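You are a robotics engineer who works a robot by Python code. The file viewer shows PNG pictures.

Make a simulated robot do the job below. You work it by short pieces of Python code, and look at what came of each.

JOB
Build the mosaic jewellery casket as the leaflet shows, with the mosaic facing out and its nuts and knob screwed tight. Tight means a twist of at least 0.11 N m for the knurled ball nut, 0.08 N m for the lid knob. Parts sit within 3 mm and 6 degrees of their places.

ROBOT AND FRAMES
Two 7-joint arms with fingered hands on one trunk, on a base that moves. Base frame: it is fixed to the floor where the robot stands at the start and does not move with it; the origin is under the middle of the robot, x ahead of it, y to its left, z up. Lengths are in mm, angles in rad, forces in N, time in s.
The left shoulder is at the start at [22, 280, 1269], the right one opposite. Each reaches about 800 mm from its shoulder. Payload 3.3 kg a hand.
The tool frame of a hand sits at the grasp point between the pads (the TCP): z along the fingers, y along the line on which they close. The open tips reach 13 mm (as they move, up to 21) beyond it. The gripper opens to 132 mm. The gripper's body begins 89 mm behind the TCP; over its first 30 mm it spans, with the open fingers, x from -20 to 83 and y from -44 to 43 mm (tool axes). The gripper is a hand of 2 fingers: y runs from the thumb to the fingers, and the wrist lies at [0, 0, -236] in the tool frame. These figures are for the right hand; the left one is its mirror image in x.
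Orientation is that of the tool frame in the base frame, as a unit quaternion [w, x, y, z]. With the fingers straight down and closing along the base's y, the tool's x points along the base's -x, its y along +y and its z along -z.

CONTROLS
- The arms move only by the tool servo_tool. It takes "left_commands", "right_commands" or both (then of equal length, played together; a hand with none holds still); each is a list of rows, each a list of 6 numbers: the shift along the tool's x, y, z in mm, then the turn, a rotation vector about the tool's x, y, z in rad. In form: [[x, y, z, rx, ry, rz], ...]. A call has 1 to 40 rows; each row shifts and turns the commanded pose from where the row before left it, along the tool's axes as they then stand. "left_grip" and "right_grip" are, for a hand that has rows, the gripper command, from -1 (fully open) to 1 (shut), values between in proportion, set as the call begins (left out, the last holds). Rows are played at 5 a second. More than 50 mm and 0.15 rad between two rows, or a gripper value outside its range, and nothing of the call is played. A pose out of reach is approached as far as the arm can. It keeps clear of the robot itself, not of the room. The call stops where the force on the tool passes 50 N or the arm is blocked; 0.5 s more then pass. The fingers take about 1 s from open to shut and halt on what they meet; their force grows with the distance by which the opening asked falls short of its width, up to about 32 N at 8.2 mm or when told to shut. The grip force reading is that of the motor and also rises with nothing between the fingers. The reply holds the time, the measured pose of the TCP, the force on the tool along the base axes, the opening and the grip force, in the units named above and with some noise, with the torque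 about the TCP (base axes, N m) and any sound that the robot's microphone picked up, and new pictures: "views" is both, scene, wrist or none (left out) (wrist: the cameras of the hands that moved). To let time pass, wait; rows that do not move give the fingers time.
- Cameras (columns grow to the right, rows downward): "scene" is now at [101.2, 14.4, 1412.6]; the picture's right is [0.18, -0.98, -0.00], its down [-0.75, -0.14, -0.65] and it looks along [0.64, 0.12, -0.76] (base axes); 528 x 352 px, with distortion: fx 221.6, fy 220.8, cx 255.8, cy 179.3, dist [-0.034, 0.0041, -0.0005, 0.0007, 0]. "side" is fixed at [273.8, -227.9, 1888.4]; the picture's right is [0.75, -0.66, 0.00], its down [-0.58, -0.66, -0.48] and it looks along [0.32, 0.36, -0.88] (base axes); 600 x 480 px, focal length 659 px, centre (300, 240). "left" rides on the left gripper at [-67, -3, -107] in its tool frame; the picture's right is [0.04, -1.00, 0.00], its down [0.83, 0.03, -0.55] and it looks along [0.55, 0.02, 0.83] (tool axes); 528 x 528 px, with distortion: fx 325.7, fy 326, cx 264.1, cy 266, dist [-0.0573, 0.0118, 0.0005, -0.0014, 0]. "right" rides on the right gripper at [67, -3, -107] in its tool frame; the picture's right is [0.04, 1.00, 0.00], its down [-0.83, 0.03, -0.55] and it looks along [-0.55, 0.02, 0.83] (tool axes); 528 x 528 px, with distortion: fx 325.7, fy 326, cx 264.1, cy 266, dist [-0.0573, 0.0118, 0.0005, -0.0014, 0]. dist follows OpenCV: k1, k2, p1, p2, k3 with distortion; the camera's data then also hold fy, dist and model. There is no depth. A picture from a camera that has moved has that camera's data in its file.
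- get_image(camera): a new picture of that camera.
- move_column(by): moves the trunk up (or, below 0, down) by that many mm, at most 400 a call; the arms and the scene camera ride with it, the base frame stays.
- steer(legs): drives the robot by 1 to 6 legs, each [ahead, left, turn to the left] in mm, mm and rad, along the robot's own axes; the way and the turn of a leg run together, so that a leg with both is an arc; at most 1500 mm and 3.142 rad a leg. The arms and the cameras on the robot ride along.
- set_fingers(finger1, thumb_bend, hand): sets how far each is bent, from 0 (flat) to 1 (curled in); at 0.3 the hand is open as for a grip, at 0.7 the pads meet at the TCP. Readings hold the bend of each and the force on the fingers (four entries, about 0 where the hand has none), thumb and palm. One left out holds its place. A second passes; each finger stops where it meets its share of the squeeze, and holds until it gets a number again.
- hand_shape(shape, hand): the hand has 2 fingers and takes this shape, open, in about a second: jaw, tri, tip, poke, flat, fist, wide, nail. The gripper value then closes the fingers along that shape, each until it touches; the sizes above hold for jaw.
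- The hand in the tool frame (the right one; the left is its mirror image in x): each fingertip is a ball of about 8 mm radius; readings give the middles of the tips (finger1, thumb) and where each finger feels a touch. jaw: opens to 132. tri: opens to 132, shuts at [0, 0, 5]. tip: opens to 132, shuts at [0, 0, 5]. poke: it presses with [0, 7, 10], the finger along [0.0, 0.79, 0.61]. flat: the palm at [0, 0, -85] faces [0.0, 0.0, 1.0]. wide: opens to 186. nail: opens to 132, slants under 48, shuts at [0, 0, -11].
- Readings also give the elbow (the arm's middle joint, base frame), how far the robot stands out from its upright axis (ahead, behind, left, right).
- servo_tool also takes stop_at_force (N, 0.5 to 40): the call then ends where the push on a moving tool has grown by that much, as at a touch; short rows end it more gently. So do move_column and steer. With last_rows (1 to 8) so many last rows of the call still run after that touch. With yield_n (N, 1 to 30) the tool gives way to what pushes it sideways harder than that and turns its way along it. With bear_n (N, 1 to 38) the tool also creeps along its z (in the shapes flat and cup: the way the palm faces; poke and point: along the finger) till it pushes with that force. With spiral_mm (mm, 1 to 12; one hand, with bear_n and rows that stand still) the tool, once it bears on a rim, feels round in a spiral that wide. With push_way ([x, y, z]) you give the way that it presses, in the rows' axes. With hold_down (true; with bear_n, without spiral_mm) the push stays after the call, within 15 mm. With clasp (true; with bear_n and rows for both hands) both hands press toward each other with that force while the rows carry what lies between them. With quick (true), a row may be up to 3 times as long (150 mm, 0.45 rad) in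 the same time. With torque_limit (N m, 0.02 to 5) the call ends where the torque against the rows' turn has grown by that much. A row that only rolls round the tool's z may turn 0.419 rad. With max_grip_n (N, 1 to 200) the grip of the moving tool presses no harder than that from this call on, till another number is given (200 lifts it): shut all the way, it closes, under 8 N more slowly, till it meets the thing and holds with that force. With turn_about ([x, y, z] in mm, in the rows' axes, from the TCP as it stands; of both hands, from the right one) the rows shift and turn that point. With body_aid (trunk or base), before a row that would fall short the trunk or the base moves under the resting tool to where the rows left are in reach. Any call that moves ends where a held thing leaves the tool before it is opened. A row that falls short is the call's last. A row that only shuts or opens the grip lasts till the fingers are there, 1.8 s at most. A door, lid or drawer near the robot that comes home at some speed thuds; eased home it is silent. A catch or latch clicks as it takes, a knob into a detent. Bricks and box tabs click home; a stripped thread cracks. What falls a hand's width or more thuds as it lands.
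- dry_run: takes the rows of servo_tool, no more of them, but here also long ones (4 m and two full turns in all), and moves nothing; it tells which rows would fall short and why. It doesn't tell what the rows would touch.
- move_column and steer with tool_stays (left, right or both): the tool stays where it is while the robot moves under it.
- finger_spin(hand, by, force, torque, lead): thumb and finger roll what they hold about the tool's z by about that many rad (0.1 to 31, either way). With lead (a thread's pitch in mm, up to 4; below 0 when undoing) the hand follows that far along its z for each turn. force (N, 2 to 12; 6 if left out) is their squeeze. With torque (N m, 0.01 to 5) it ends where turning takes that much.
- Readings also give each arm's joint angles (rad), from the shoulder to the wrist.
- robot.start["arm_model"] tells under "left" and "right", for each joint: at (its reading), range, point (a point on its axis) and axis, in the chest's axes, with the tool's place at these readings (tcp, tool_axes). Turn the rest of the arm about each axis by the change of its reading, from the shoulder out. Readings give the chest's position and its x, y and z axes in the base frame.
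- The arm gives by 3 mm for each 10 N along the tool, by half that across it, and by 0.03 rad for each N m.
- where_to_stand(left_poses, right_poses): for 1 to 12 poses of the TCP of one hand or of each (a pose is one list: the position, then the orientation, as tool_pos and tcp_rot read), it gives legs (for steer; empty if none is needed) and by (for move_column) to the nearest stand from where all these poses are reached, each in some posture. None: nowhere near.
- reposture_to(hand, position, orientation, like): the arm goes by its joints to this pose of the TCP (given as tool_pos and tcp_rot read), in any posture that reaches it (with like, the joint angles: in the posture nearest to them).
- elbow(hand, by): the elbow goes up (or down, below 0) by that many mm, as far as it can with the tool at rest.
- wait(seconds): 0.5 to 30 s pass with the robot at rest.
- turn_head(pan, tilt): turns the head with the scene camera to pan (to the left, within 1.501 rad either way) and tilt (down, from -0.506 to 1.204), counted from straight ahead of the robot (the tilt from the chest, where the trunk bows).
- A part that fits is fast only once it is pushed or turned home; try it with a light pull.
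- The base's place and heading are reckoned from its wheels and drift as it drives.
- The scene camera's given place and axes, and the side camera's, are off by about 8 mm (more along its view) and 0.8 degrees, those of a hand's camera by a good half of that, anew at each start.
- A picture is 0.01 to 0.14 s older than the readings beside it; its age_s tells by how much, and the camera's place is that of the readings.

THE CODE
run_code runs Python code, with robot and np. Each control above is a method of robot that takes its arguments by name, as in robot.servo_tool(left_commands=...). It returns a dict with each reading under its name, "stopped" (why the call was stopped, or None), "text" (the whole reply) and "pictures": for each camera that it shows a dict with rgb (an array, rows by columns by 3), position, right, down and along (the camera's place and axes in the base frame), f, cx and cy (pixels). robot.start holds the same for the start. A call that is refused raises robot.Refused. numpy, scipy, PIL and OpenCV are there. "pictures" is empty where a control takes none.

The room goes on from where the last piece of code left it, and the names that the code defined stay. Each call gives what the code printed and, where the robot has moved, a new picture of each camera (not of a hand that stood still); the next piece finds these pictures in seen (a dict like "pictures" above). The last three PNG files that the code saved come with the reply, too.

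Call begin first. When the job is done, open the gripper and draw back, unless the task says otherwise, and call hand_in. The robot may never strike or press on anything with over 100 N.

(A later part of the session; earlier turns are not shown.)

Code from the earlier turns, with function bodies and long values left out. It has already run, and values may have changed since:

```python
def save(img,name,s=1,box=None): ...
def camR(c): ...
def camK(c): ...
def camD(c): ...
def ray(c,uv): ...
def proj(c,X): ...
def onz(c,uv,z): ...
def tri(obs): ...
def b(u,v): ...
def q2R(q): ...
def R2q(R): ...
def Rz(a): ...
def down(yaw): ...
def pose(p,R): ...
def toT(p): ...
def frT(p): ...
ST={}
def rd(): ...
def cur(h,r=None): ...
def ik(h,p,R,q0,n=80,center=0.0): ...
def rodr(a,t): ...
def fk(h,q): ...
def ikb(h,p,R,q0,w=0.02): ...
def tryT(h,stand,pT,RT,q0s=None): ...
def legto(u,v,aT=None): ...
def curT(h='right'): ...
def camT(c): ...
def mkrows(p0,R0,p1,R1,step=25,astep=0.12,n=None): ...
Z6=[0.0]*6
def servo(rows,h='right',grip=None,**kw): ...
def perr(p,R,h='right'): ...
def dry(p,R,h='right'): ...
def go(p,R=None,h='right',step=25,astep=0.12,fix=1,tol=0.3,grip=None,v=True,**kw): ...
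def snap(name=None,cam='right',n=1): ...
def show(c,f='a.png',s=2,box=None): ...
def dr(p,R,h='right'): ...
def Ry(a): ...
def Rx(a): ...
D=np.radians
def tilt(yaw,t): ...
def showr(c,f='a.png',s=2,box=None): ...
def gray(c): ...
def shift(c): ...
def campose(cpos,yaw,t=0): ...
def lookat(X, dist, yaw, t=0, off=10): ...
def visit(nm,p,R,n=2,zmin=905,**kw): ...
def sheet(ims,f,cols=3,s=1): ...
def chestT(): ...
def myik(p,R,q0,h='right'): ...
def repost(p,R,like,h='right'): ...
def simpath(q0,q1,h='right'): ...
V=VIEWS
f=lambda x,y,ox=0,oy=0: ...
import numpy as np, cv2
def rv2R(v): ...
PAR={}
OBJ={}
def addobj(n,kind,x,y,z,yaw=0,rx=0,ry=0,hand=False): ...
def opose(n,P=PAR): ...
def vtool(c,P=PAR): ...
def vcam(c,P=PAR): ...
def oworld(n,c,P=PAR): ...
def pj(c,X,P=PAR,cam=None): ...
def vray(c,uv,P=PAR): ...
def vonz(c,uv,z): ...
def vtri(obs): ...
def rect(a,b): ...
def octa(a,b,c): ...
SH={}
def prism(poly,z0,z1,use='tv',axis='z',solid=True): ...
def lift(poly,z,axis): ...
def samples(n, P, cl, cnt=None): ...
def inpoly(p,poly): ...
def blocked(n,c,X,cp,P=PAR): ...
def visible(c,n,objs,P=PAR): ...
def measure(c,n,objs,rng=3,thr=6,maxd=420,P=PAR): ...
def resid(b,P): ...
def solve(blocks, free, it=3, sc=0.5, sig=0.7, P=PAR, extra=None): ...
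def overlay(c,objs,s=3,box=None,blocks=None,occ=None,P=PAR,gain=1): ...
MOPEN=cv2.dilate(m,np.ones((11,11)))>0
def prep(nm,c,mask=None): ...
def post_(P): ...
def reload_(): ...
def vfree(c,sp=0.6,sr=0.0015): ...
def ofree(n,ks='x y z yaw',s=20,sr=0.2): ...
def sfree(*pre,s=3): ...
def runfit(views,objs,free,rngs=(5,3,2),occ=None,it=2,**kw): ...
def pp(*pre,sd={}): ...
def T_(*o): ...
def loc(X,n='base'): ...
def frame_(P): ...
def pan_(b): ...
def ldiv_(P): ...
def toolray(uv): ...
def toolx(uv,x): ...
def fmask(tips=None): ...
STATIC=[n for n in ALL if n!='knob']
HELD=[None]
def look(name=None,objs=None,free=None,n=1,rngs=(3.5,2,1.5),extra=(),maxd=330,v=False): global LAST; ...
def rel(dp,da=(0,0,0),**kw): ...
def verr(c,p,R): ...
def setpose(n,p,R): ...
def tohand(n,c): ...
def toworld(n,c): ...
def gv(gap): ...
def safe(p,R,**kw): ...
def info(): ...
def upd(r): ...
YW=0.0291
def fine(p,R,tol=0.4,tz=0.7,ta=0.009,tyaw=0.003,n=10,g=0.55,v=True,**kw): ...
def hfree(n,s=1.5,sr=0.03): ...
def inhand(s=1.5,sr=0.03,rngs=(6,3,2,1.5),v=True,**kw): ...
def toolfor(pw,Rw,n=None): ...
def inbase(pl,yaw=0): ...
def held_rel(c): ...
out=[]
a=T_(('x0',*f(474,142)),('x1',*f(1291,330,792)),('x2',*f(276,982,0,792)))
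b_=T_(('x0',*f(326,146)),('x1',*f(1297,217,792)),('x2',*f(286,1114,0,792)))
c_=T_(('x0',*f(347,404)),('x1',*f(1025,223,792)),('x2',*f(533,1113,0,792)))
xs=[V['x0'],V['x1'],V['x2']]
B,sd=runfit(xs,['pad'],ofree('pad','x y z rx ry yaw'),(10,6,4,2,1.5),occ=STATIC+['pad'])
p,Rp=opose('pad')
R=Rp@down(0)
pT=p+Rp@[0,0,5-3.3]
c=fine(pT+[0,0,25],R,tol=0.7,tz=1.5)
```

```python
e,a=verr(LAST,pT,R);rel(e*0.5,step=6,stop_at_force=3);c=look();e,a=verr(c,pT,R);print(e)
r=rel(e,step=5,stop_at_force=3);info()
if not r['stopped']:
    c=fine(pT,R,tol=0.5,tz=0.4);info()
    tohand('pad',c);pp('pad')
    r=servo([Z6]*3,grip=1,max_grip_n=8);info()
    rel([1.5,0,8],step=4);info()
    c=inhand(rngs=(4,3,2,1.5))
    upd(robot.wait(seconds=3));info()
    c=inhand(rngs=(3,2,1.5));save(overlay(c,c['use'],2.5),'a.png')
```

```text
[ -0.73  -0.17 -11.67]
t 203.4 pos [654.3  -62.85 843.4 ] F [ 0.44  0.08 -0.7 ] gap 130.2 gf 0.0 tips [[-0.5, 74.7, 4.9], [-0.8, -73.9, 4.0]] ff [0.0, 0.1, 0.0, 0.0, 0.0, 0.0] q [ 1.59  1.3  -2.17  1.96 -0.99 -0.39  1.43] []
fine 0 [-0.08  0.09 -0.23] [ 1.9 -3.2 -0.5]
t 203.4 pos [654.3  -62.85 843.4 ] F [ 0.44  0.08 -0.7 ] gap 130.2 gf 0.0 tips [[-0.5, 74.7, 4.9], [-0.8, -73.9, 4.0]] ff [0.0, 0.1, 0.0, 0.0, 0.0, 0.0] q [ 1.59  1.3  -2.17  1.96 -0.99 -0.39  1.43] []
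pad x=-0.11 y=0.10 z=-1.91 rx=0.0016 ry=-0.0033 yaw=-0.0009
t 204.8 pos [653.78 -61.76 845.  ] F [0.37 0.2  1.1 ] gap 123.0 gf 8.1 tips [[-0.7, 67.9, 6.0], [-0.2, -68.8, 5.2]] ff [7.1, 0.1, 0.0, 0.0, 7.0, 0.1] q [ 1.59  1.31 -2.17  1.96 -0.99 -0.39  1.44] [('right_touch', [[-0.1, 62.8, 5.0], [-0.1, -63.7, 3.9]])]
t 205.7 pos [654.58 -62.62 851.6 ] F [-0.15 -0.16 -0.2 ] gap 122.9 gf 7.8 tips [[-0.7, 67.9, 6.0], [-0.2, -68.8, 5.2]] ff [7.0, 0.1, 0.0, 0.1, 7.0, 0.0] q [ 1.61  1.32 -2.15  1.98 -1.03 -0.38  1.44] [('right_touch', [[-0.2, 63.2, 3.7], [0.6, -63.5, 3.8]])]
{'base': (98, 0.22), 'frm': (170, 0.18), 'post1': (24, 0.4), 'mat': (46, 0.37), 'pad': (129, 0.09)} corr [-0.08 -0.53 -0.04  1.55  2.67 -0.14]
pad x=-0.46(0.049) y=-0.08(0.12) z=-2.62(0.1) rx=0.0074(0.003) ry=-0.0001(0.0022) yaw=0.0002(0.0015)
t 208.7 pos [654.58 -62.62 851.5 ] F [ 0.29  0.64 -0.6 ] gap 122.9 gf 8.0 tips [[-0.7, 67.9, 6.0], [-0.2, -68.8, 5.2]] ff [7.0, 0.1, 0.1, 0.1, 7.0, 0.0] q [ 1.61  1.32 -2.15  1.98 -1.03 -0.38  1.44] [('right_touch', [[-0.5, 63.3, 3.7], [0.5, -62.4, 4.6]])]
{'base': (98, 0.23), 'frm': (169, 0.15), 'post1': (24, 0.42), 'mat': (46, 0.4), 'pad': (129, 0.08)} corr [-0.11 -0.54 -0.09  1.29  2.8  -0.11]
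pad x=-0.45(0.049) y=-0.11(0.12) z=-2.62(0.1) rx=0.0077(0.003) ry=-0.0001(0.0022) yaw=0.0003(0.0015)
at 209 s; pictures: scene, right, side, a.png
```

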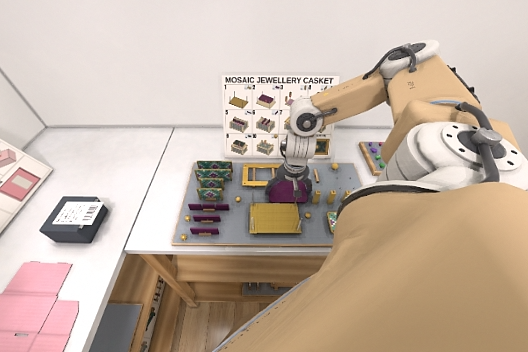

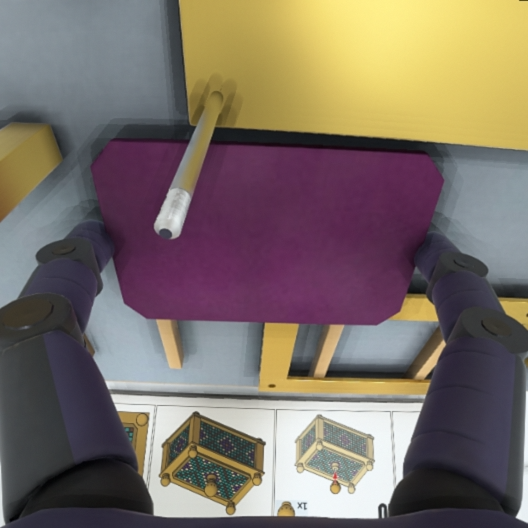

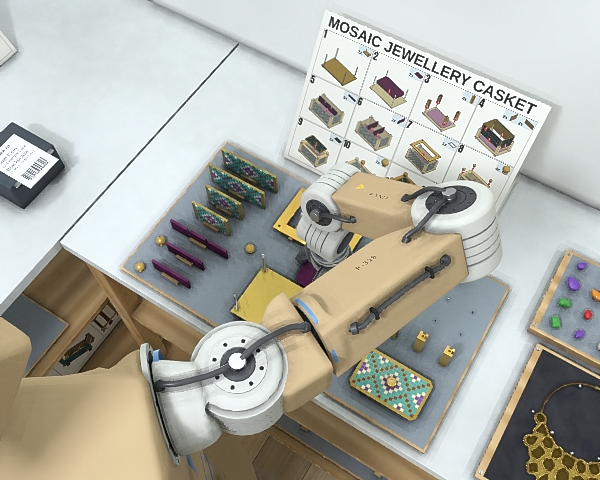

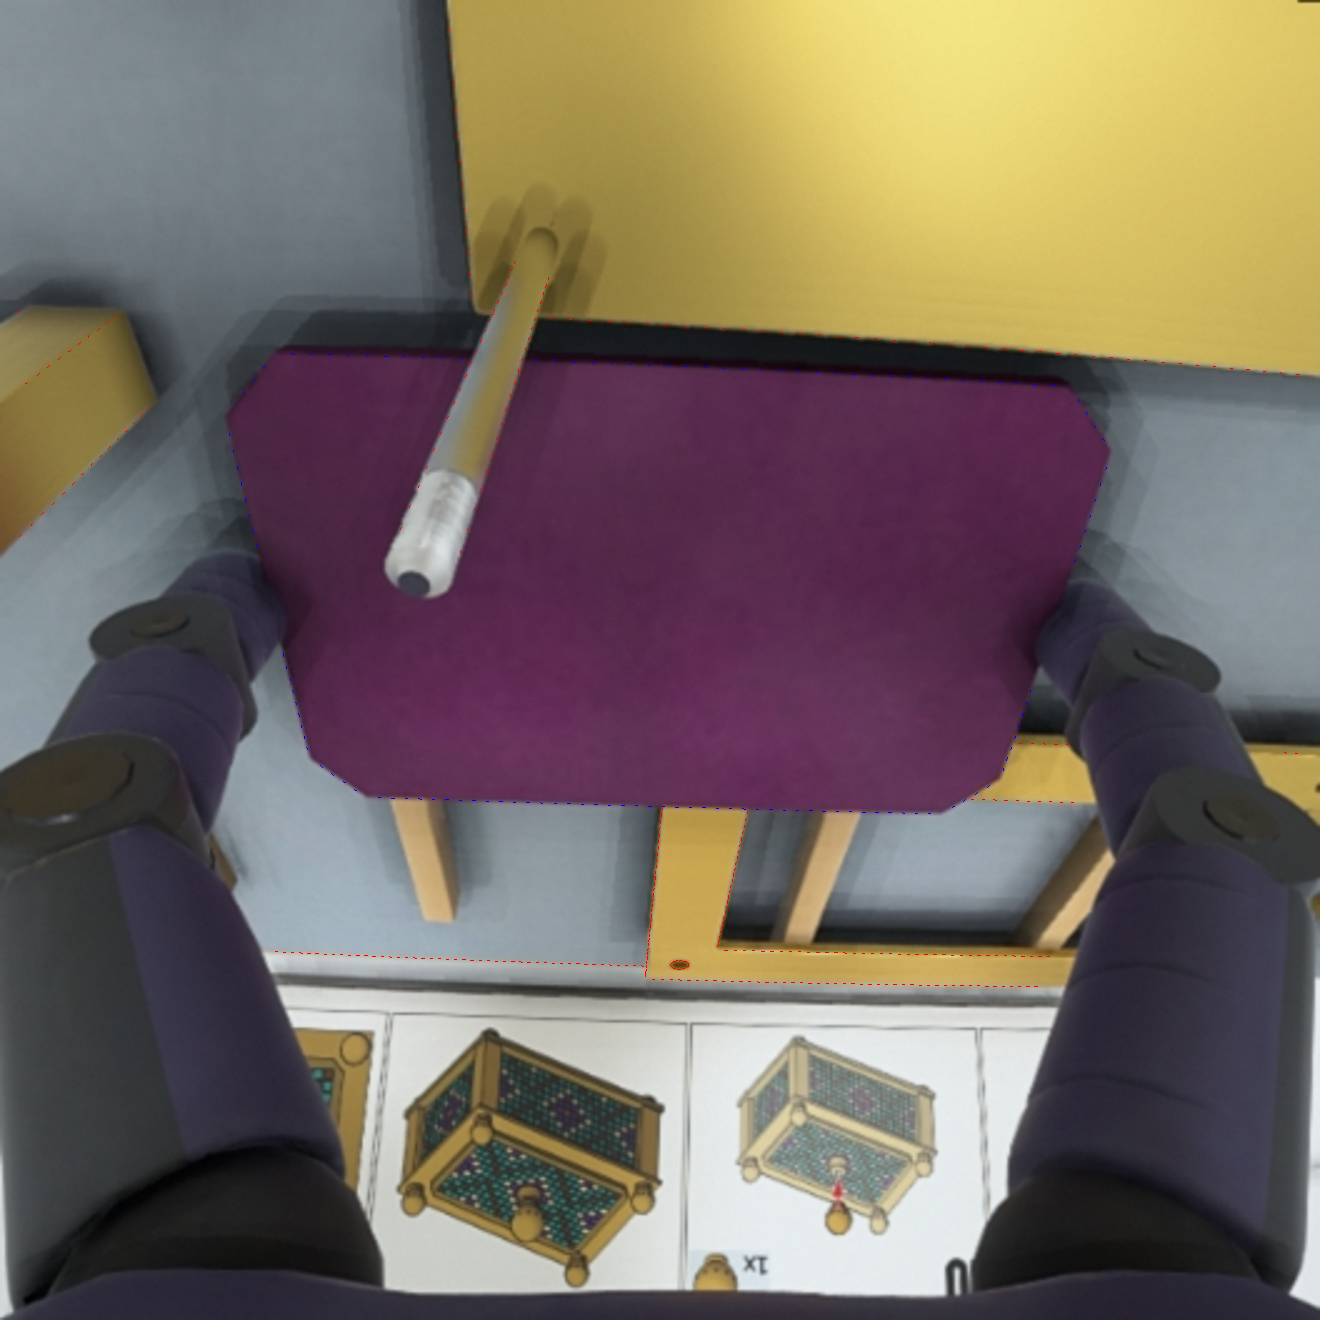

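```python
rel([8,0,82],step=12);c=inhand(rngs=(3,2,1.5))
pT,R=toolfor(*inbase([0,0,88]));R=down(YW);print(pT)
safe(pT,R,step=12,astep=0.05);info()
c=inhand(rngs=(3,2,1.5));print(held_rel(c))
pT,_=toolfor(*inbase([0,0,20]));e,a=verr(c,pT,R);rel(e,a,step=8,stop_at_force=4);c=inhand(rngs=(3,2,1.5));print(held_rel(c));info()
save(overlay(c,c['use'],2.5),'a.png')
```

```text
{'base': (77, 0.09), 'frm': (74, 0.14), 'post1': (100, 0.13), 'post2': (22, 0.23), 'lp1': (18, 0.15), 'mat': (15, 0.26), 'pad': (131, 0.11)} corr [-0.42 -0.08  0.3  -0.7   0.34 -0.2 ]
pad x=-0.56(0.043) y=-0.16(0.11) z=-2.65(0.08) rx=0.0098(0.0029) ry=-0.0008(0.0019) yaw=0.0013(0.0016)
[557.8  -17.44 933.13]
t 213.2 pos [557.1  -17.19 934.4 ] F [ 0.11 -0.34 -0.5 ] gap 122.9 gf 8.6 tips [[-0.7, 67.9, 6.0], [-0.2, -68.8, 5.2]] ff [6.9, 0.0, 0.0, 0.0, 7.0, 0.0] q [ 1.76  1.21 -1.97  2.29 -1.35 -0.11  1.93] [('right_touch', [[-1.0, 63.5, 3.4], [0.1, -62.4, 3.8]])]
{'base': (167, 0.18), 'frm': (355, 0.18), 'post2': (25, 0.21), 'lp1': (27, 0.1), 'lp2': (33, 0.1), 'ld': (39, 0.18), 'sd1': (8, 0.21), 'lid': (8, 0.11), 'nut3': (5, 0.11), 'nut4': (7, 0.11), 'mat': (114, 0.2), 'pad': (132, 0.16)} corr [ 0.51 -0.95 -0.67  0.33  0.81 -0.47]
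pad x=-0.49(0.048) y=-0.20(0.11) z=-2.63(0.081) rx=0.0114(0.0031) ry=-0.0044(0.002) yaw=0.0014(0.0018)
(array([-0.03, -0.58, 88.42]), array([ 0.01, -0.  ,  0.  ]))
{'base': (238, 0.24), 'frm': (393, 0.16), 'ld': (3, 0.21), 'nut4': (18, 0.38), 'mat': (65, 0.42), 'pad': (131, 0.1)} corr [ 0.29  0.44  0.7  -0.13  1.73 -1.4 ]
pad x=-0.55(0.043) y=-0.30(0.11) z=-2.46(0.082) rx=0.0088(0.0029) ry=-0.0005(0.0019) yaw=0.0012(0.0016)
(array([-0.33,  0.45, 19.52]), array([ 0.01,  0.  , -0.  ]))
t 216.4 pos [557.07 -18.01 862.8 ] F [-0.15  0.56 -0.9 ] gap 122.5 gf 8.0 tips [[-0.7, 67.9, 6.0], [-0.2, -68.8, 5.2]] ff [7.5, 0.0, 0.1, 0.0, 7.5, 0.1] q [ 1.53  1.15 -2.02  2.14 -1.15 -0.28  1.8 ] [('right_touch', [[0.2, 62.4, 4.3], [-0.4, -63.8, 4.7]])]
at 216 s; pictures: scene, right, side, a.png
```

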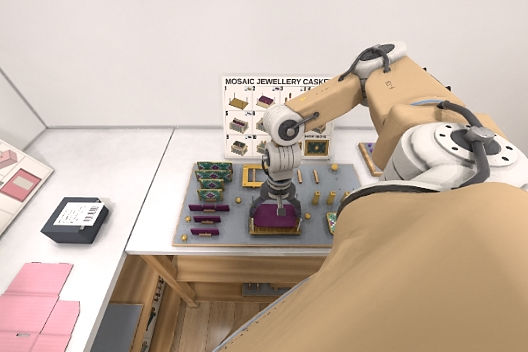

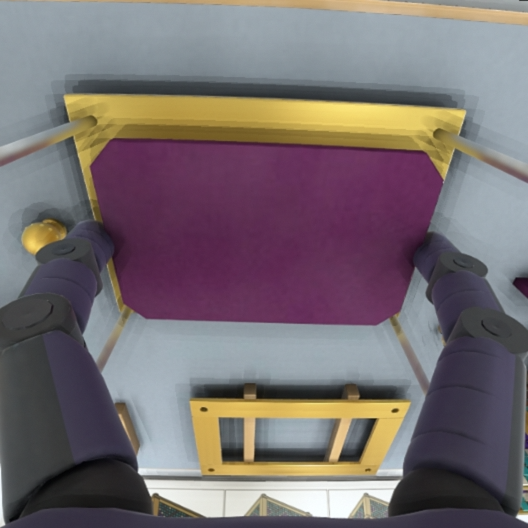

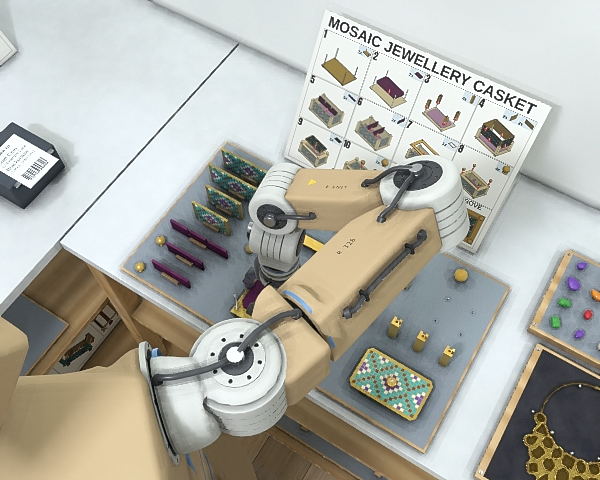

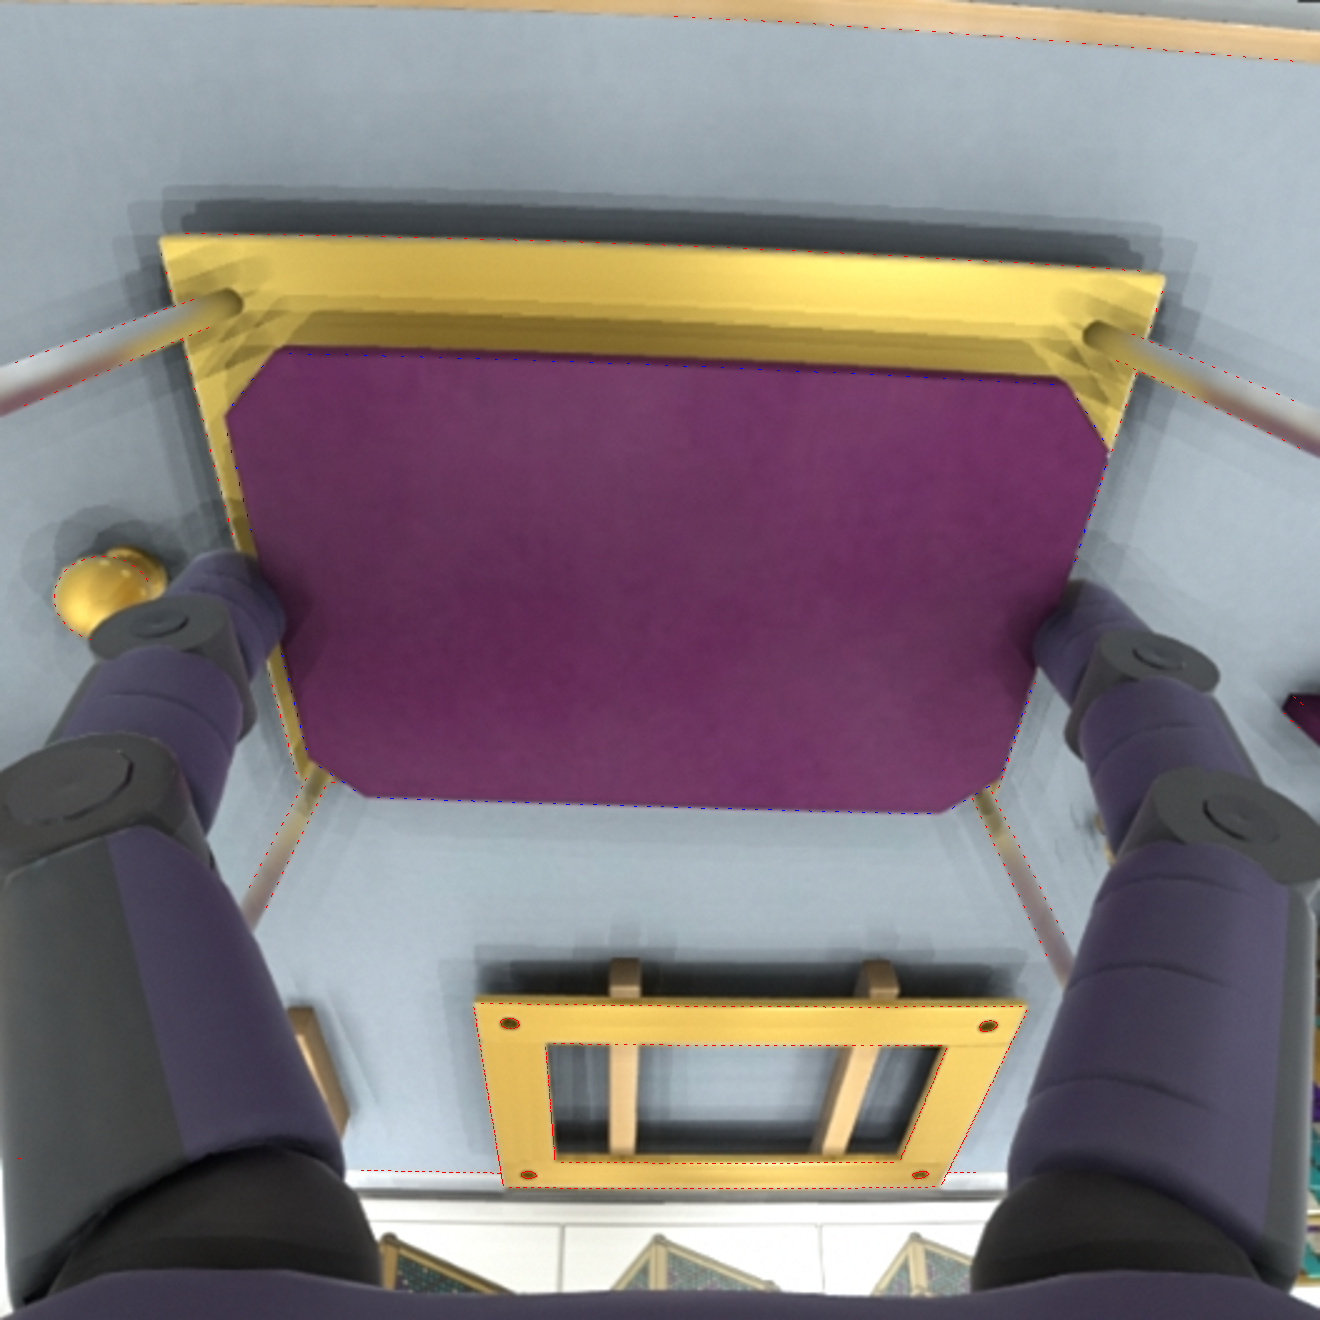

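```python
pT,_=toolfor(*inbase([0,0,11.8]));print(pT)
e,a=verr(LAST,pT,R);rel(e*0.8,step=3,stop_at_force=3)
c=fine(pT,R,tol=0.25,tz=0.6,objs=['base','nut4']);print(held_rel(c));info()
servo([Z6]*3,grip=-1);info()
toworld('pad',c);p,Rb=inbase([0,0,5]);setpose('pad',p,Rb)
rel([0,0,70],step=15)
c=look(free=ofree('pad','x y yaw'),rngs=(5,3,2,1.5),v=True);print(loc(opose('pad')[0]),PAR['pad.yaw']-PAR['base.yaw'])
save(overlay(c,c['use'],2.5),'a.png')
```

```text
[557.78 -17.3  856.75]
fine 9 [-0.16 -0.74  0.48] [-1.9 -3.1  2.1]
(array([ 0.17,  0.76, 11.32]), array([ 0.01,  0.  , -0.  ]))
t 221.2 pos [559.1  -17.46 856.1 ] F [ 0.42 -0.33  0.5 ] gap 122.4 gf 8.1 tips [[-0.7, 67.9, 6.0], [-0.2, -68.8, 5.2]] ff [7.7, 0.1, 0.0, 0.0, 7.8, 0.0] q [ 1.5   1.15 -2.02  2.12 -1.12 -0.29  1.78] [('right_touch', [[-0.6, 63.1, 5.2], [0.1, -63.6, 3.7]])]
t 222.6 pos [559.01 -17.43 856.2 ] F [ 0.02 -0.63  0.1 ] gap 130.6 gf 0.0 tips [[0.1, 72.2, 6.0], [0.1, -74.0, 4.7]] ff [0.3, 0.0, 0.0, 0.1, 0.2, 0.1] q [ 1.5   1.15 -2.02  2.12 -1.12 -0.29  1.78] []
{'base': (367, 0.15), 'frm': (394, 0.13), 'post2': (13, 0.08), 'lp1': (26, 0.1), 'lp2': (27, 0.08), 'ld': (23, 0.1), 'sd1': (6, 0.24), 'nut3': (27, 0.14), 'nut4': (29, 0.2), 'mat': (111, 0.3), 'pad': (148, 0.28)} corr [ 0.55 -0.3   0.17 -0.45  1.   -1.08]
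[0.29 0.32 5.  ] 0.0011461315190964758
at 224 s; pictures: scene, right, side, a.png
```

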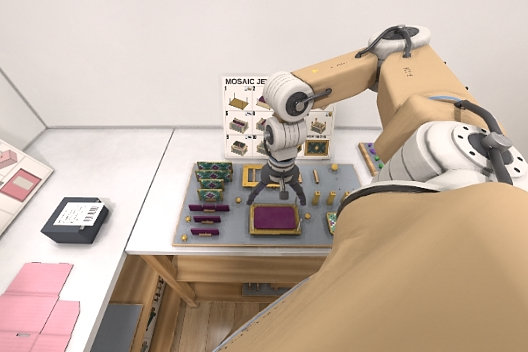

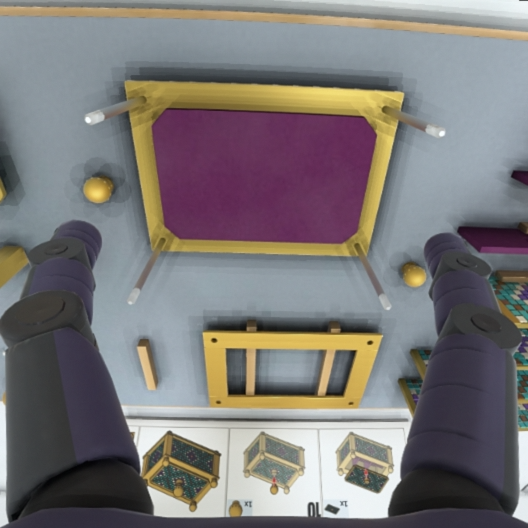

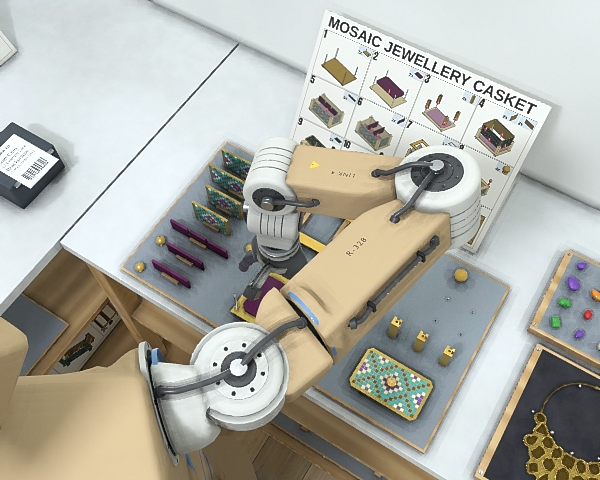

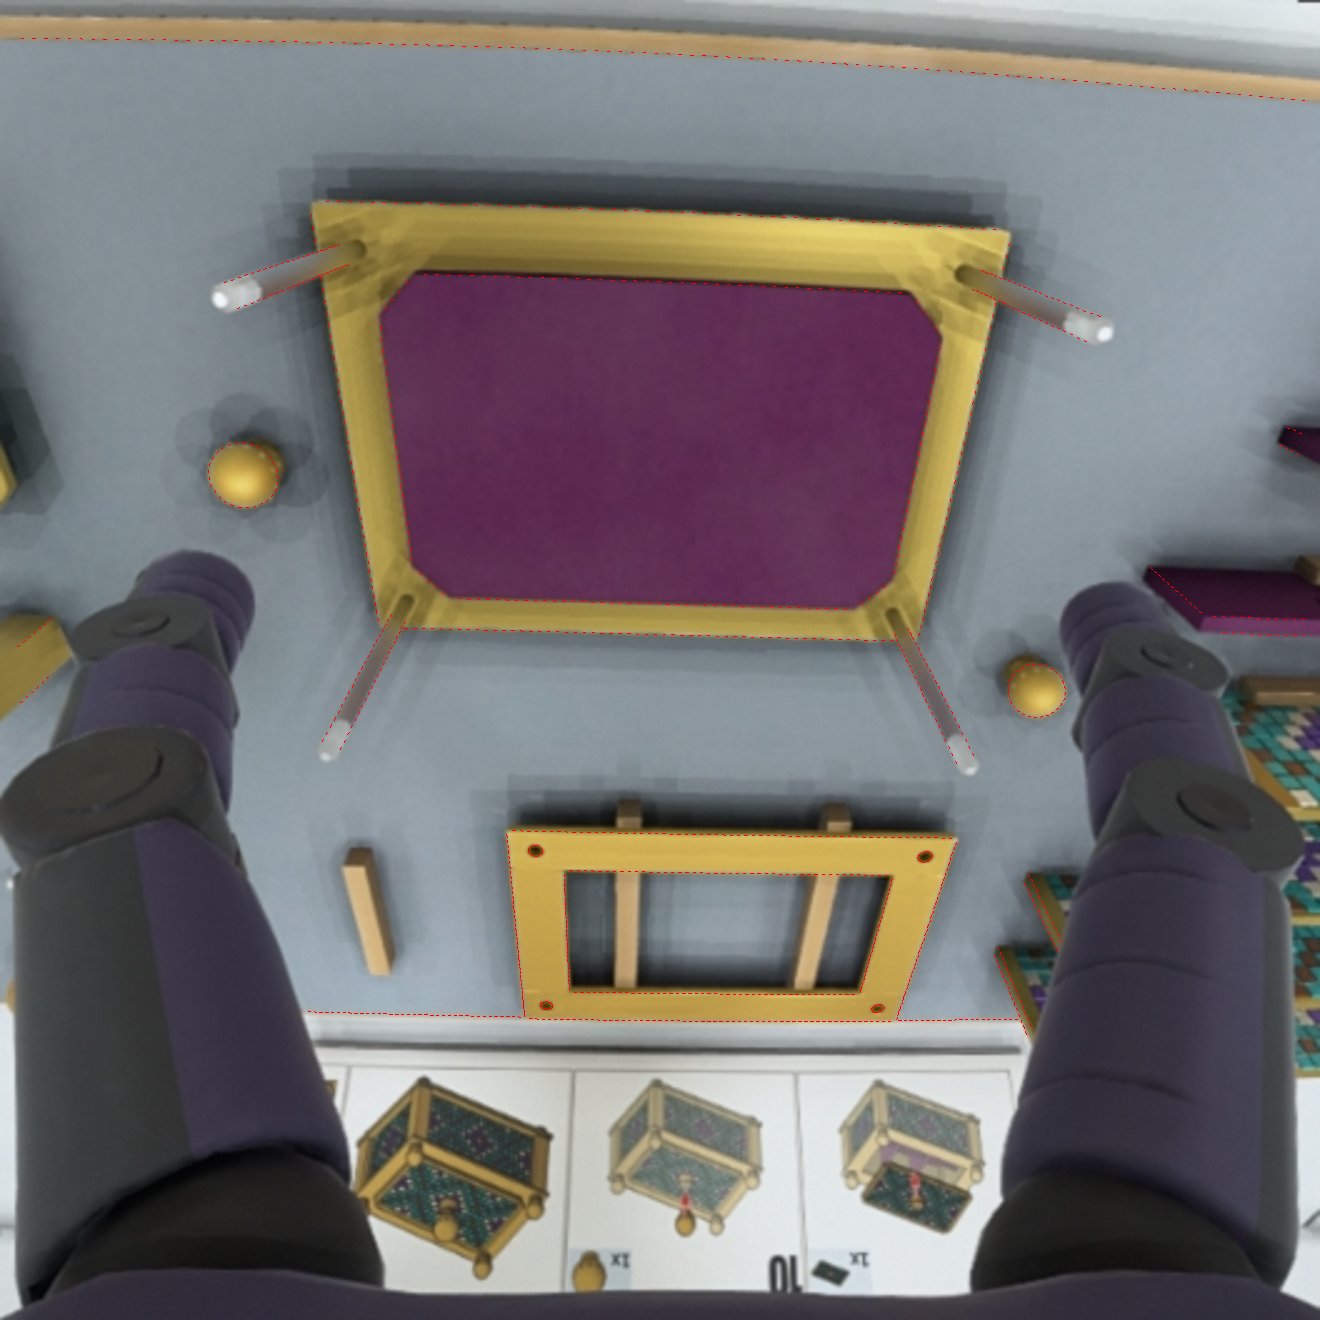

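```python
def ikdz(p,R,dz,q0): return myik(np.array(p,float)-[0,0,dz],R,q0)
Q1=[1.6,1.1,-2.0,2.0,-1.2,0,0.5];Q2=[0,2.0,-0.8,2.1,-0.7,0,0.5]
tests=[('post1',[626,-151,883],90),('post1up',[626,-151,975],90),('post4',[630,-295,883],90),('post4up',[630,-295,975],90)]
for nm,(sx,sy),yw in[('FL',(-1,1),90),('FR',(-1,-1),180),('BR',(1,-1),270),('BL',(1,1),0)]:
    for z in(54,132): tests.append((nm,inbase([43*sx,66*sy,z])[0],yw))
for dz in(0,70,140):
    print('dz',dz)
    for nm,p,yw in tests:
        a=ikdz(p,down(D(yw)),dz,Q1[:6]+[1.9-D(yw)]);b_=ikdz(p,down(D(yw)),dz,Q2[:6]+[1.9-D(yw)])
        print('  ',nm,round(p[2]),a[0],a[1],a[2],'|',b_[0],b_[1],b_[2])
```

```text
dz 0
   post1 883 [-0.19  1.79 -0.47  2.03 -0.87 -0.08 -0.28] 0.0 0.48 | [-0.19  1.79 -0.47  2.03 -0.87 -0.08 -0.28] 0.0 0.48
   post1up 975 [ 0.08  2.05 -0.58  2.18 -0.9   0.14 -0.18] 0.1 0.34 | [ 0.08  2.05 -0.58  2.18 -0.9   0.14 -0.18] 0.1 0.34
   post4 883 [ 0.22  1.98 -1.35  1.88 -0.41  0.12 -0.63] 0.0 0.58 | [ 0.22  1.98 -1.35  1.88 -0.41  0.12 -0.63] 0.0 0.58
   post4up 975 [ 0.57  2.2  -1.29  1.99 -0.81  0.24 -0.7 ] 0.0 0.37 | [ 0.57  2.2  -1.29  1.99 -0.81  0.24 -0.7 ] 0.0 0.37
   FL 896 [ 1.68  0.85 -2.09  2.19 -1.17 -0.19  0.61] 0.1 0.3 | [ 1.68  0.85 -2.09  2.19 -1.17 -0.19  0.61] 0.1 0.3
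   FL 974 [ 2.02  0.85 -2.15  2.33 -1.2   0.05  0.73] 0.1 0.18 | [-0.92  2.42  0.67  2.33 -0.94  0.06  0.74] 0.2 0.15
   FR 896 [ 1.44  1.41 -1.86  2.46 -1.31 -0.35 -1.24] 0.3 0.05 | [-0.88  2.08  0.11  2.45 -0.74 -0.36 -1.26] 0.3 0.06
   FR 974 [ 2.45  1.37 -2.56  2.5  -1.37  0.06 -1.2 ] 18.6 0.01 | [-0.49  2.51 -0.31  2.5  -0.35 -0.01 -1.26] 15.7 0.01
   BR 896 [ 2.08  1.28 -2.56  2.17 -1.12 -0.19 -2.99] 16.3 0.01 | [-0.81  2.37 -0.24  2.16 -0.29 -0.05 -2.99] 0.5 0.01
   BR 974 [ 2.42  1.41 -2.49  2.27 -1.45  0.02 -2.99] 8.4 0.01 | [-0.41  2.33 -0.27  2.27 -0.57  0.12 -2.99] 0.7 0.01
   BL 896 [ 1.67  0.96 -2.04  1.88 -1.18 -0.07  1.79] 0.1 0.29 | [ 1.67  0.96 -2.04  1.88 -1.18 -0.07  1.79] 0.1 0.29
   BL 974 [ 2.01  0.96 -2.18  2.   -1.25  0.12  1.88] 0.1 0.22 | [-0.88  2.35  0.53  2.03 -0.92  0.2   1.95] 0.1 0.22
dz 70
   post1 883 [ 0.41  1.51 -1.08  1.83 -0.91 -0.22 -0.44] 0.0 0.55 | [ 0.41  1.51 -1.08  1.83 -0.91 -0.22 -0.44] 0.0 0.55
   post1up 975 [-0.14  1.87 -0.52  2.08 -0.85 -0.03 -0.24] 0.0 0.44 | [-0.14  1.87 -0.52  2.08 -0.85 -0.03 -0.24] 0.0 0.44
   post4 883 [ 0.01  1.77 -1.27  1.71 -0.3   0.06 -0.63] 0.0 0.8 | [ 0.01  1.77 -1.27  1.71 -0.3   0.06 -0.63] 0.0 0.8
   post4up 975 [ 0.35  2.04 -1.38  1.92 -0.51  0.14 -0.66] 0.0 0.53 | [ 0.35  2.04 -1.38  1.92 -0.51  0.14 -0.66] 0.0 0.53
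   FL 896 [ 1.37  0.84 -1.96  2.   -1.12 -0.35  0.43] 0.1 0.35 | [ 1.37  0.84 -1.96  2.   -1.12 -0.35  0.43] 0.1 0.35
   FL 974 [ 1.72  0.85 -2.1   2.21 -1.17 -0.17  0.63] 0.1 0.3 | [ 1.72  0.85 -2.1   2.21 -1.17 -0.17  0.63] 0.1 0.3
   FR 896 [ 0.92  1.33 -1.61  2.24 -1.09 -0.52 -1.47] 0.1 0.27 | [ 0.92  1.33 -1.61  2.24 -1.09 -0.52 -1.47] 0.1 0.27
   FR 974 [ 1.5   1.41 -1.89  2.48 -1.33 -0.32 -1.21] 0.3 0.03 | [-0.83  2.08  0.1   2.47 -0.77 -0.34 -1.24] 0.3 0.04
   BR 896 [ 1.75  1.12 -2.56  2.01 -0.85 -0.29 -2.99] 23.7 0.01 | [-1.14  2.36 -0.12  2.   -0.18 -0.13 -2.99] 4.1 0.01
   BR 974 [ 2.12  1.3  -2.56  2.19 -1.15 -0.18 -2.99] 15.4 0.01 | [-0.77  2.37 -0.25  2.17 -0.31 -0.04 -2.99] 0.5 0.01
   BL 896 [ 1.36  0.92 -1.87  1.7  -1.11 -0.19  1.65] 0.1 0.36 | [ 1.36  0.92 -1.87  1.7  -1.11 -0.19  1.65] 0.1 0.36
   BL 974 [ 1.7   0.96 -2.05  1.9  -1.19 -0.05  1.8 ] 0.1 0.28 | [ 1.7   0.96 -2.05  1.9  -1.19 -0.05  1.8 ] 0.1 0.28
dz 140
   post1 883 [ 0.35  1.33 -1.15  1.6  -0.78 -0.24 -0.58] 0.0 0.69 | [ 0.35  1.33 -1.15  1.6  -0.78 -0.24 -0.58] 0.0 0.69
   post1up 975 [ 0.29  1.56 -0.92  1.9  -0.96 -0.2  -0.41] 0.1 0.5 | [-0.75  1.7  -0.02  1.91 -0.79 -0.15 -0.35] 0.3 0.4
   post4 883 [-0.03  1.53 -1.21  1.47 -0.32  0.05 -0.71] 0.0 1.04 | [-0.03  1.53 -1.21  1.47 -0.32  0.05 -0.71] 0.0 1.04
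   post4up 975 [ 0.05  1.84 -1.29  1.77 -0.31  0.08 -0.62] 0.0 0.73 | [ 0.05  1.84 -1.29  1.77 -0.31  0.08 -0.62] 0.0 0.73
   FL 896 [ 1.05  0.8  -1.77  1.75 -1.04 -0.46  0.19] 0.0 0.42 | [ 1.05  0.8  -1.77  1.75 -1.04 -0.46  0.19] 0.0 0.42
   FL 974 [ 1.4   0.84 -1.98  2.03 -1.12 -0.34  0.46] 0.1 0.34 | [ 1.4   0.84 -1.98  2.03 -1.12 -0.34  0.46] 0.1 0.34
   FR 896 [ 0.55  1.22 -1.39  1.99 -0.9  -0.59 -1.72] 0.0 0.52 | [ 0.55  1.22 -1.39  1.99 -0.9  -0.59 -1.72] 0.0 0.52
   FR 974 [ 0.98  1.34 -1.64  2.27 -1.12 -0.51 -1.44] 0.1 0.25 | [ 0.98  1.34 -1.64  2.27 -1.12 -0.51 -1.44] 0.1 0.25
   BR 896 [ 1.48  0.95 -2.56  1.78 -0.62 -0.28 -2.99] 28.2 0.01 | [-1.14  2.25 -0.1   1.99 -0.2  -0.15 -2.99] 70.5 0.01
   BR 974 [ 1.79  1.14 -2.56  2.03 -0.88 -0.28 -2.99] 23.0 0.01 | [-1.12  2.37 -0.14  2.01 -0.17 -0.13 -2.99] 0.3 0.01
   BL 896 [ 1.06  0.85 -1.68  1.46 -1.03 -0.28  1.45] 0.0 0.44 | [ 1.06  0.85 -1.68  1.46 -1.03 -0.28  1.45] 0.0 0.44
   BL 974 [ 1.39  0.93 -1.89  1.73 -1.12 -0.18  1.67] 0.1 0.35 | [ 1.39  0.93 -1.89  1.73 -1.12 -0.18  1.67] 0.1 0.35
at 224 s; pictures: none, as the robot has not moved
```

```python
upd(robot.move_column(by=140));print(ST['stopped'],ST['chest position'],curT()[0])
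safe([560,-30,960],down(D(90)+YW))
c=look(free=ofree('pad','x y yaw'),rngs=(6,3,2,1.5),v=True);print(loc(opose('pad')[0]),PAR['pad.yaw']-PAR['base.yaw'])
def post_(P):
    a,g,d=P['POST.a'],P['POST.g'],P['POST.d']
    poly=[(a,a),(-a,a),(-a,-a),(-g,-a),(-g,-d),(g,-d),(g,-a),(a,-a),(a,-g),(d,-g),(d,g),(a,g)]
    return [prism(poly,-P['POST.h'],0,'tb'),prism(rect(a,a),-P['POST.h'],0,'v',solid=False),('circ',(0,0,0),P['POST.r'])]
SH['post']=post_;PAR['POST.h']=56.6
for i in range(1,5): PAR['post%d.yaw'%i]=YW
def fine(p,R,tol=0.4,tz=0.7,ta=0.009,tyaw=0.003,n=25,g=0.45,v=True,**kw):
    H=[]
    for i in range(n):
        c=look(**kw);e,a=verr(c,p,R);H.append(round(float(np.linalg.norm(e[:2])),2))
        big=np.abs(a)>[ta,ta,tyaw]
        if np.linalg.norm(e[:2])<tol and abs(e[2])<tz and not big.any(): break
        if np.linalg.norm(e)>8: print('fine: far',e);break
        if i<n-1: rel(e*(g if np.linalg.norm(e)<1.5 else 0.75),np.where(big,a*0.6,0))
    c['ok']=i<n-1
    if v: print('fine',H,e,(a*1000).round(1))
    return c
R=down(D(90)+YW);p=opose('post1')[0]
safe(p+[0,0,75],R,grip=gv(30));safe(p+[0,0,22],R)
c=look(v=True);info();save(overlay(c,c['use'],2.5),'a.png')
```

```text
None [89.6, 47.0, 1413.3] [ 557.31  -16.83 1066.3 ]
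{'base': (311, 0.13), 'frm': (170, 0.11), 'sp1': (81, 0.13), 'sp2': (67, 0.2), 'lp1': (8, 0.14), 'ld': (67, 0.1), 'sd1': (55, 0.21), 'sd2': (54, 0.08), 'nut3': (29, 0.23), 'nut4': (14, 0.29), 'mat': (107, 0.08), 'pad': (148, 0.41)} corr [-0.16 -0.34  0.24  1.22 -0.04  0.93]
[ 0.25 -0.13  5.  ] -0.003695928562638621
{'base': (223, 0.3), 'frm': (164, 0.24), 'post1': (82, 0.13), 'post2': (39, 0.17), 'lid': (61, 0.14), 'nut3': (29, 0.41), 'mat': (57, 0.09), 'pad': (103, 0.26)} corr [-0.34 -0.49 -0.42  0.08 -0.27  0.21]
t 232.6 pos [ 627.59 -150.79  906.8 ] F [ 0.01 -1.04 -0.2 ] gap 29.5 gf 0.1 tips [[0.3, 23.4, 5.1], [0.2, -24.8, 4.4]] ff [0.1, 0.0, 0.1, 0.1, 0.0, 0.1] q [ 1.18  1.39 -2.11  1.71 -0.65 -0.18 -0.46] []
at 233 s; pictures: scene, right, left, side, a.png
```

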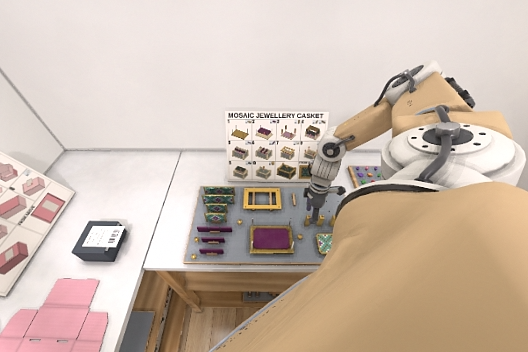

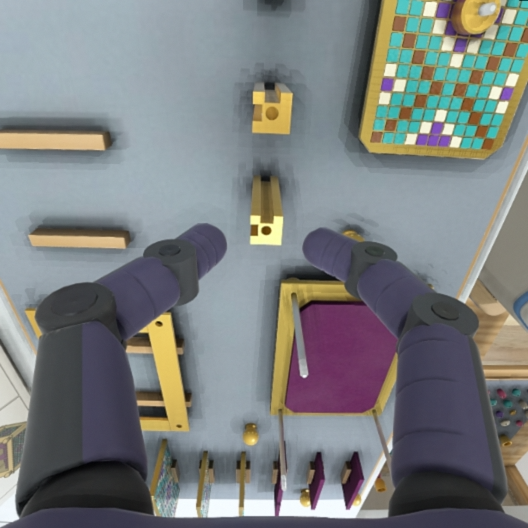

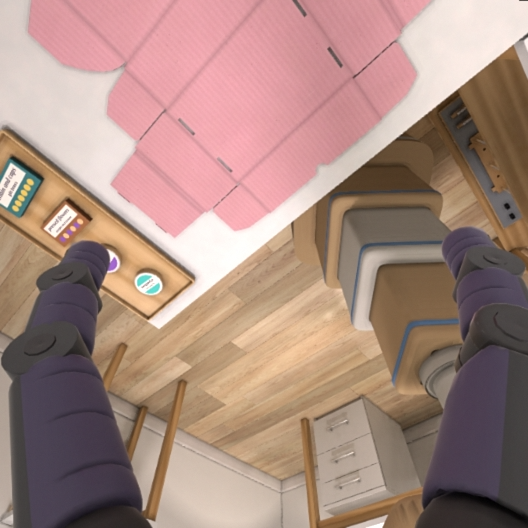

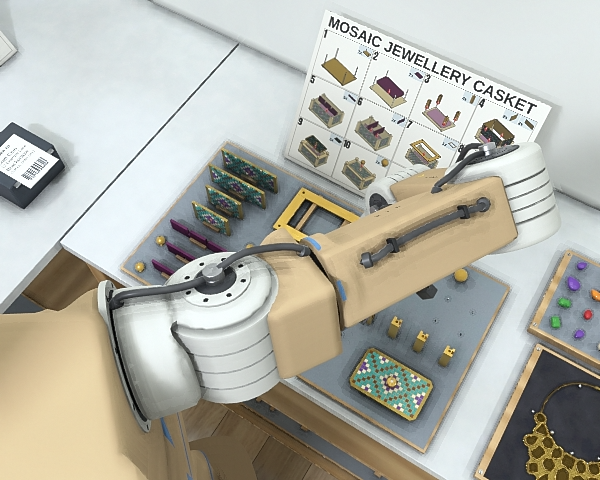

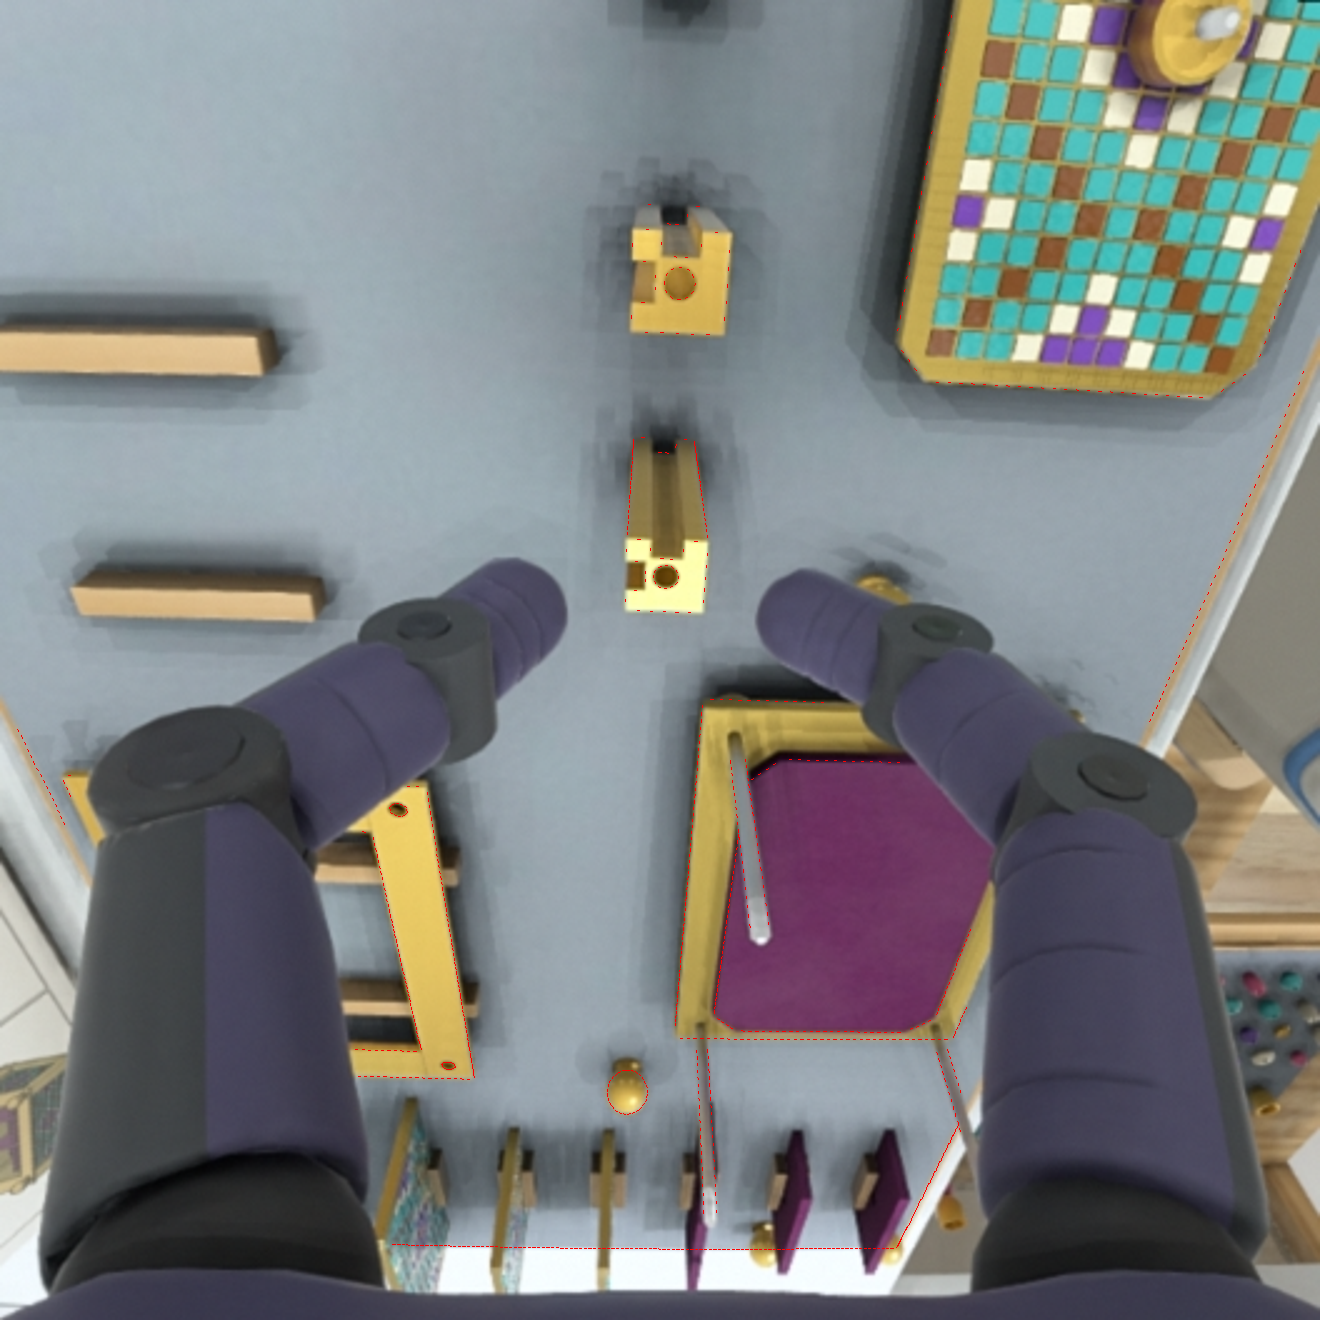

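```python
def pick(n,pl,R,force=12,yoff=-0.8,lift=20,tol=0.35,objs=None,opn=None):
    # pl: ball-centre point in the world
    pT=np.array(pl,float)-R@[0,yoff,5]
    c=LAST;e,a=verr(c,pT,R);r=rel(e,a,step=6,stop_at_force=3)
    if r['stopped']: info();raise Exception('touch')
    c=fine(pT,R,tol=tol,tz=0.6,objs=objs);tohand(n,c);pp(n)
    servo([Z6]*3,grip=1,max_grip_n=force);info()
    if lift: rel([0,0,lift],step=7);info()
    return inhand(rngs=(4,3,2,1.5),s=1.0,objs=objs)
c=pick('post1',opose('post1')[0]-[0,0,8],R)
save(overlay(c,c['use'],6,(160,140,380,330)),'a.png')
```

```text
fine [0.86, 0.87, 0.6, 0.69, 0.52, 0.23] [-0.18  0.15  0.23] [-1.1 -0.3 -1.6]
post1 x=0.15 y=-0.62 z=3.23 rx=-0.0003 ry=0.0012 yaw=-1.5724
t 238.3 pos [ 625.55 -151.34  883.1 ] F [-0.73 -0.72  0.2 ] gap 9.4 gf 8.1 tips [[0.3, 9.8, 4.1], [0.1, -12.1, 4.0]] ff [4.6, 0.0, 0.1, 0.0, 3.7, 0.0] q [ 1.1   1.32 -2.12  1.64 -0.56 -0.17 -0.45] [('right_touch', [[0.2, 4.8, 6.0], [-0.7, -5.2, 4.2]])]
t 239.3 pos [ 626.77 -150.03  903.5 ] F [-0.54 -0.05  0.1 ] gap 7.6 gf 11.5 tips [[-0.5, 10.0, 5.2], [0.1, -12.1, 4.0]] ff [9.4, 0.1, 0.0, 0.0, 9.5, 0.0] q [ 1.15  1.39 -2.09  1.71 -0.64 -0.19 -0.45] [('right_touch', [[0.8, 5.6, 4.9], [0.9, -9.5, 4.1]])]
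{'base': (191, 0.3), 'frm': (151, 0.22), 'post2': (39, 0.16), 'lid': (58, 0.23), 'nut3': (29, 0.33), 'nut4': (6, 0.37), 'mat': (84, 0.12), 'pad': (73, 0.28), 'post1': (52, 0.26)} corr [-0.7   0.32  0.19  0.61 -1.28 -1.71]
post1 x=1.29(0.48) y=-2.09(0.17) z=3.78(0.71) rx=-0.0080(0.005) ry=0.0362(0.0072) yaw=-1.5529(0.022)
at 239 s; pictures: scene, right, side, a.png
```

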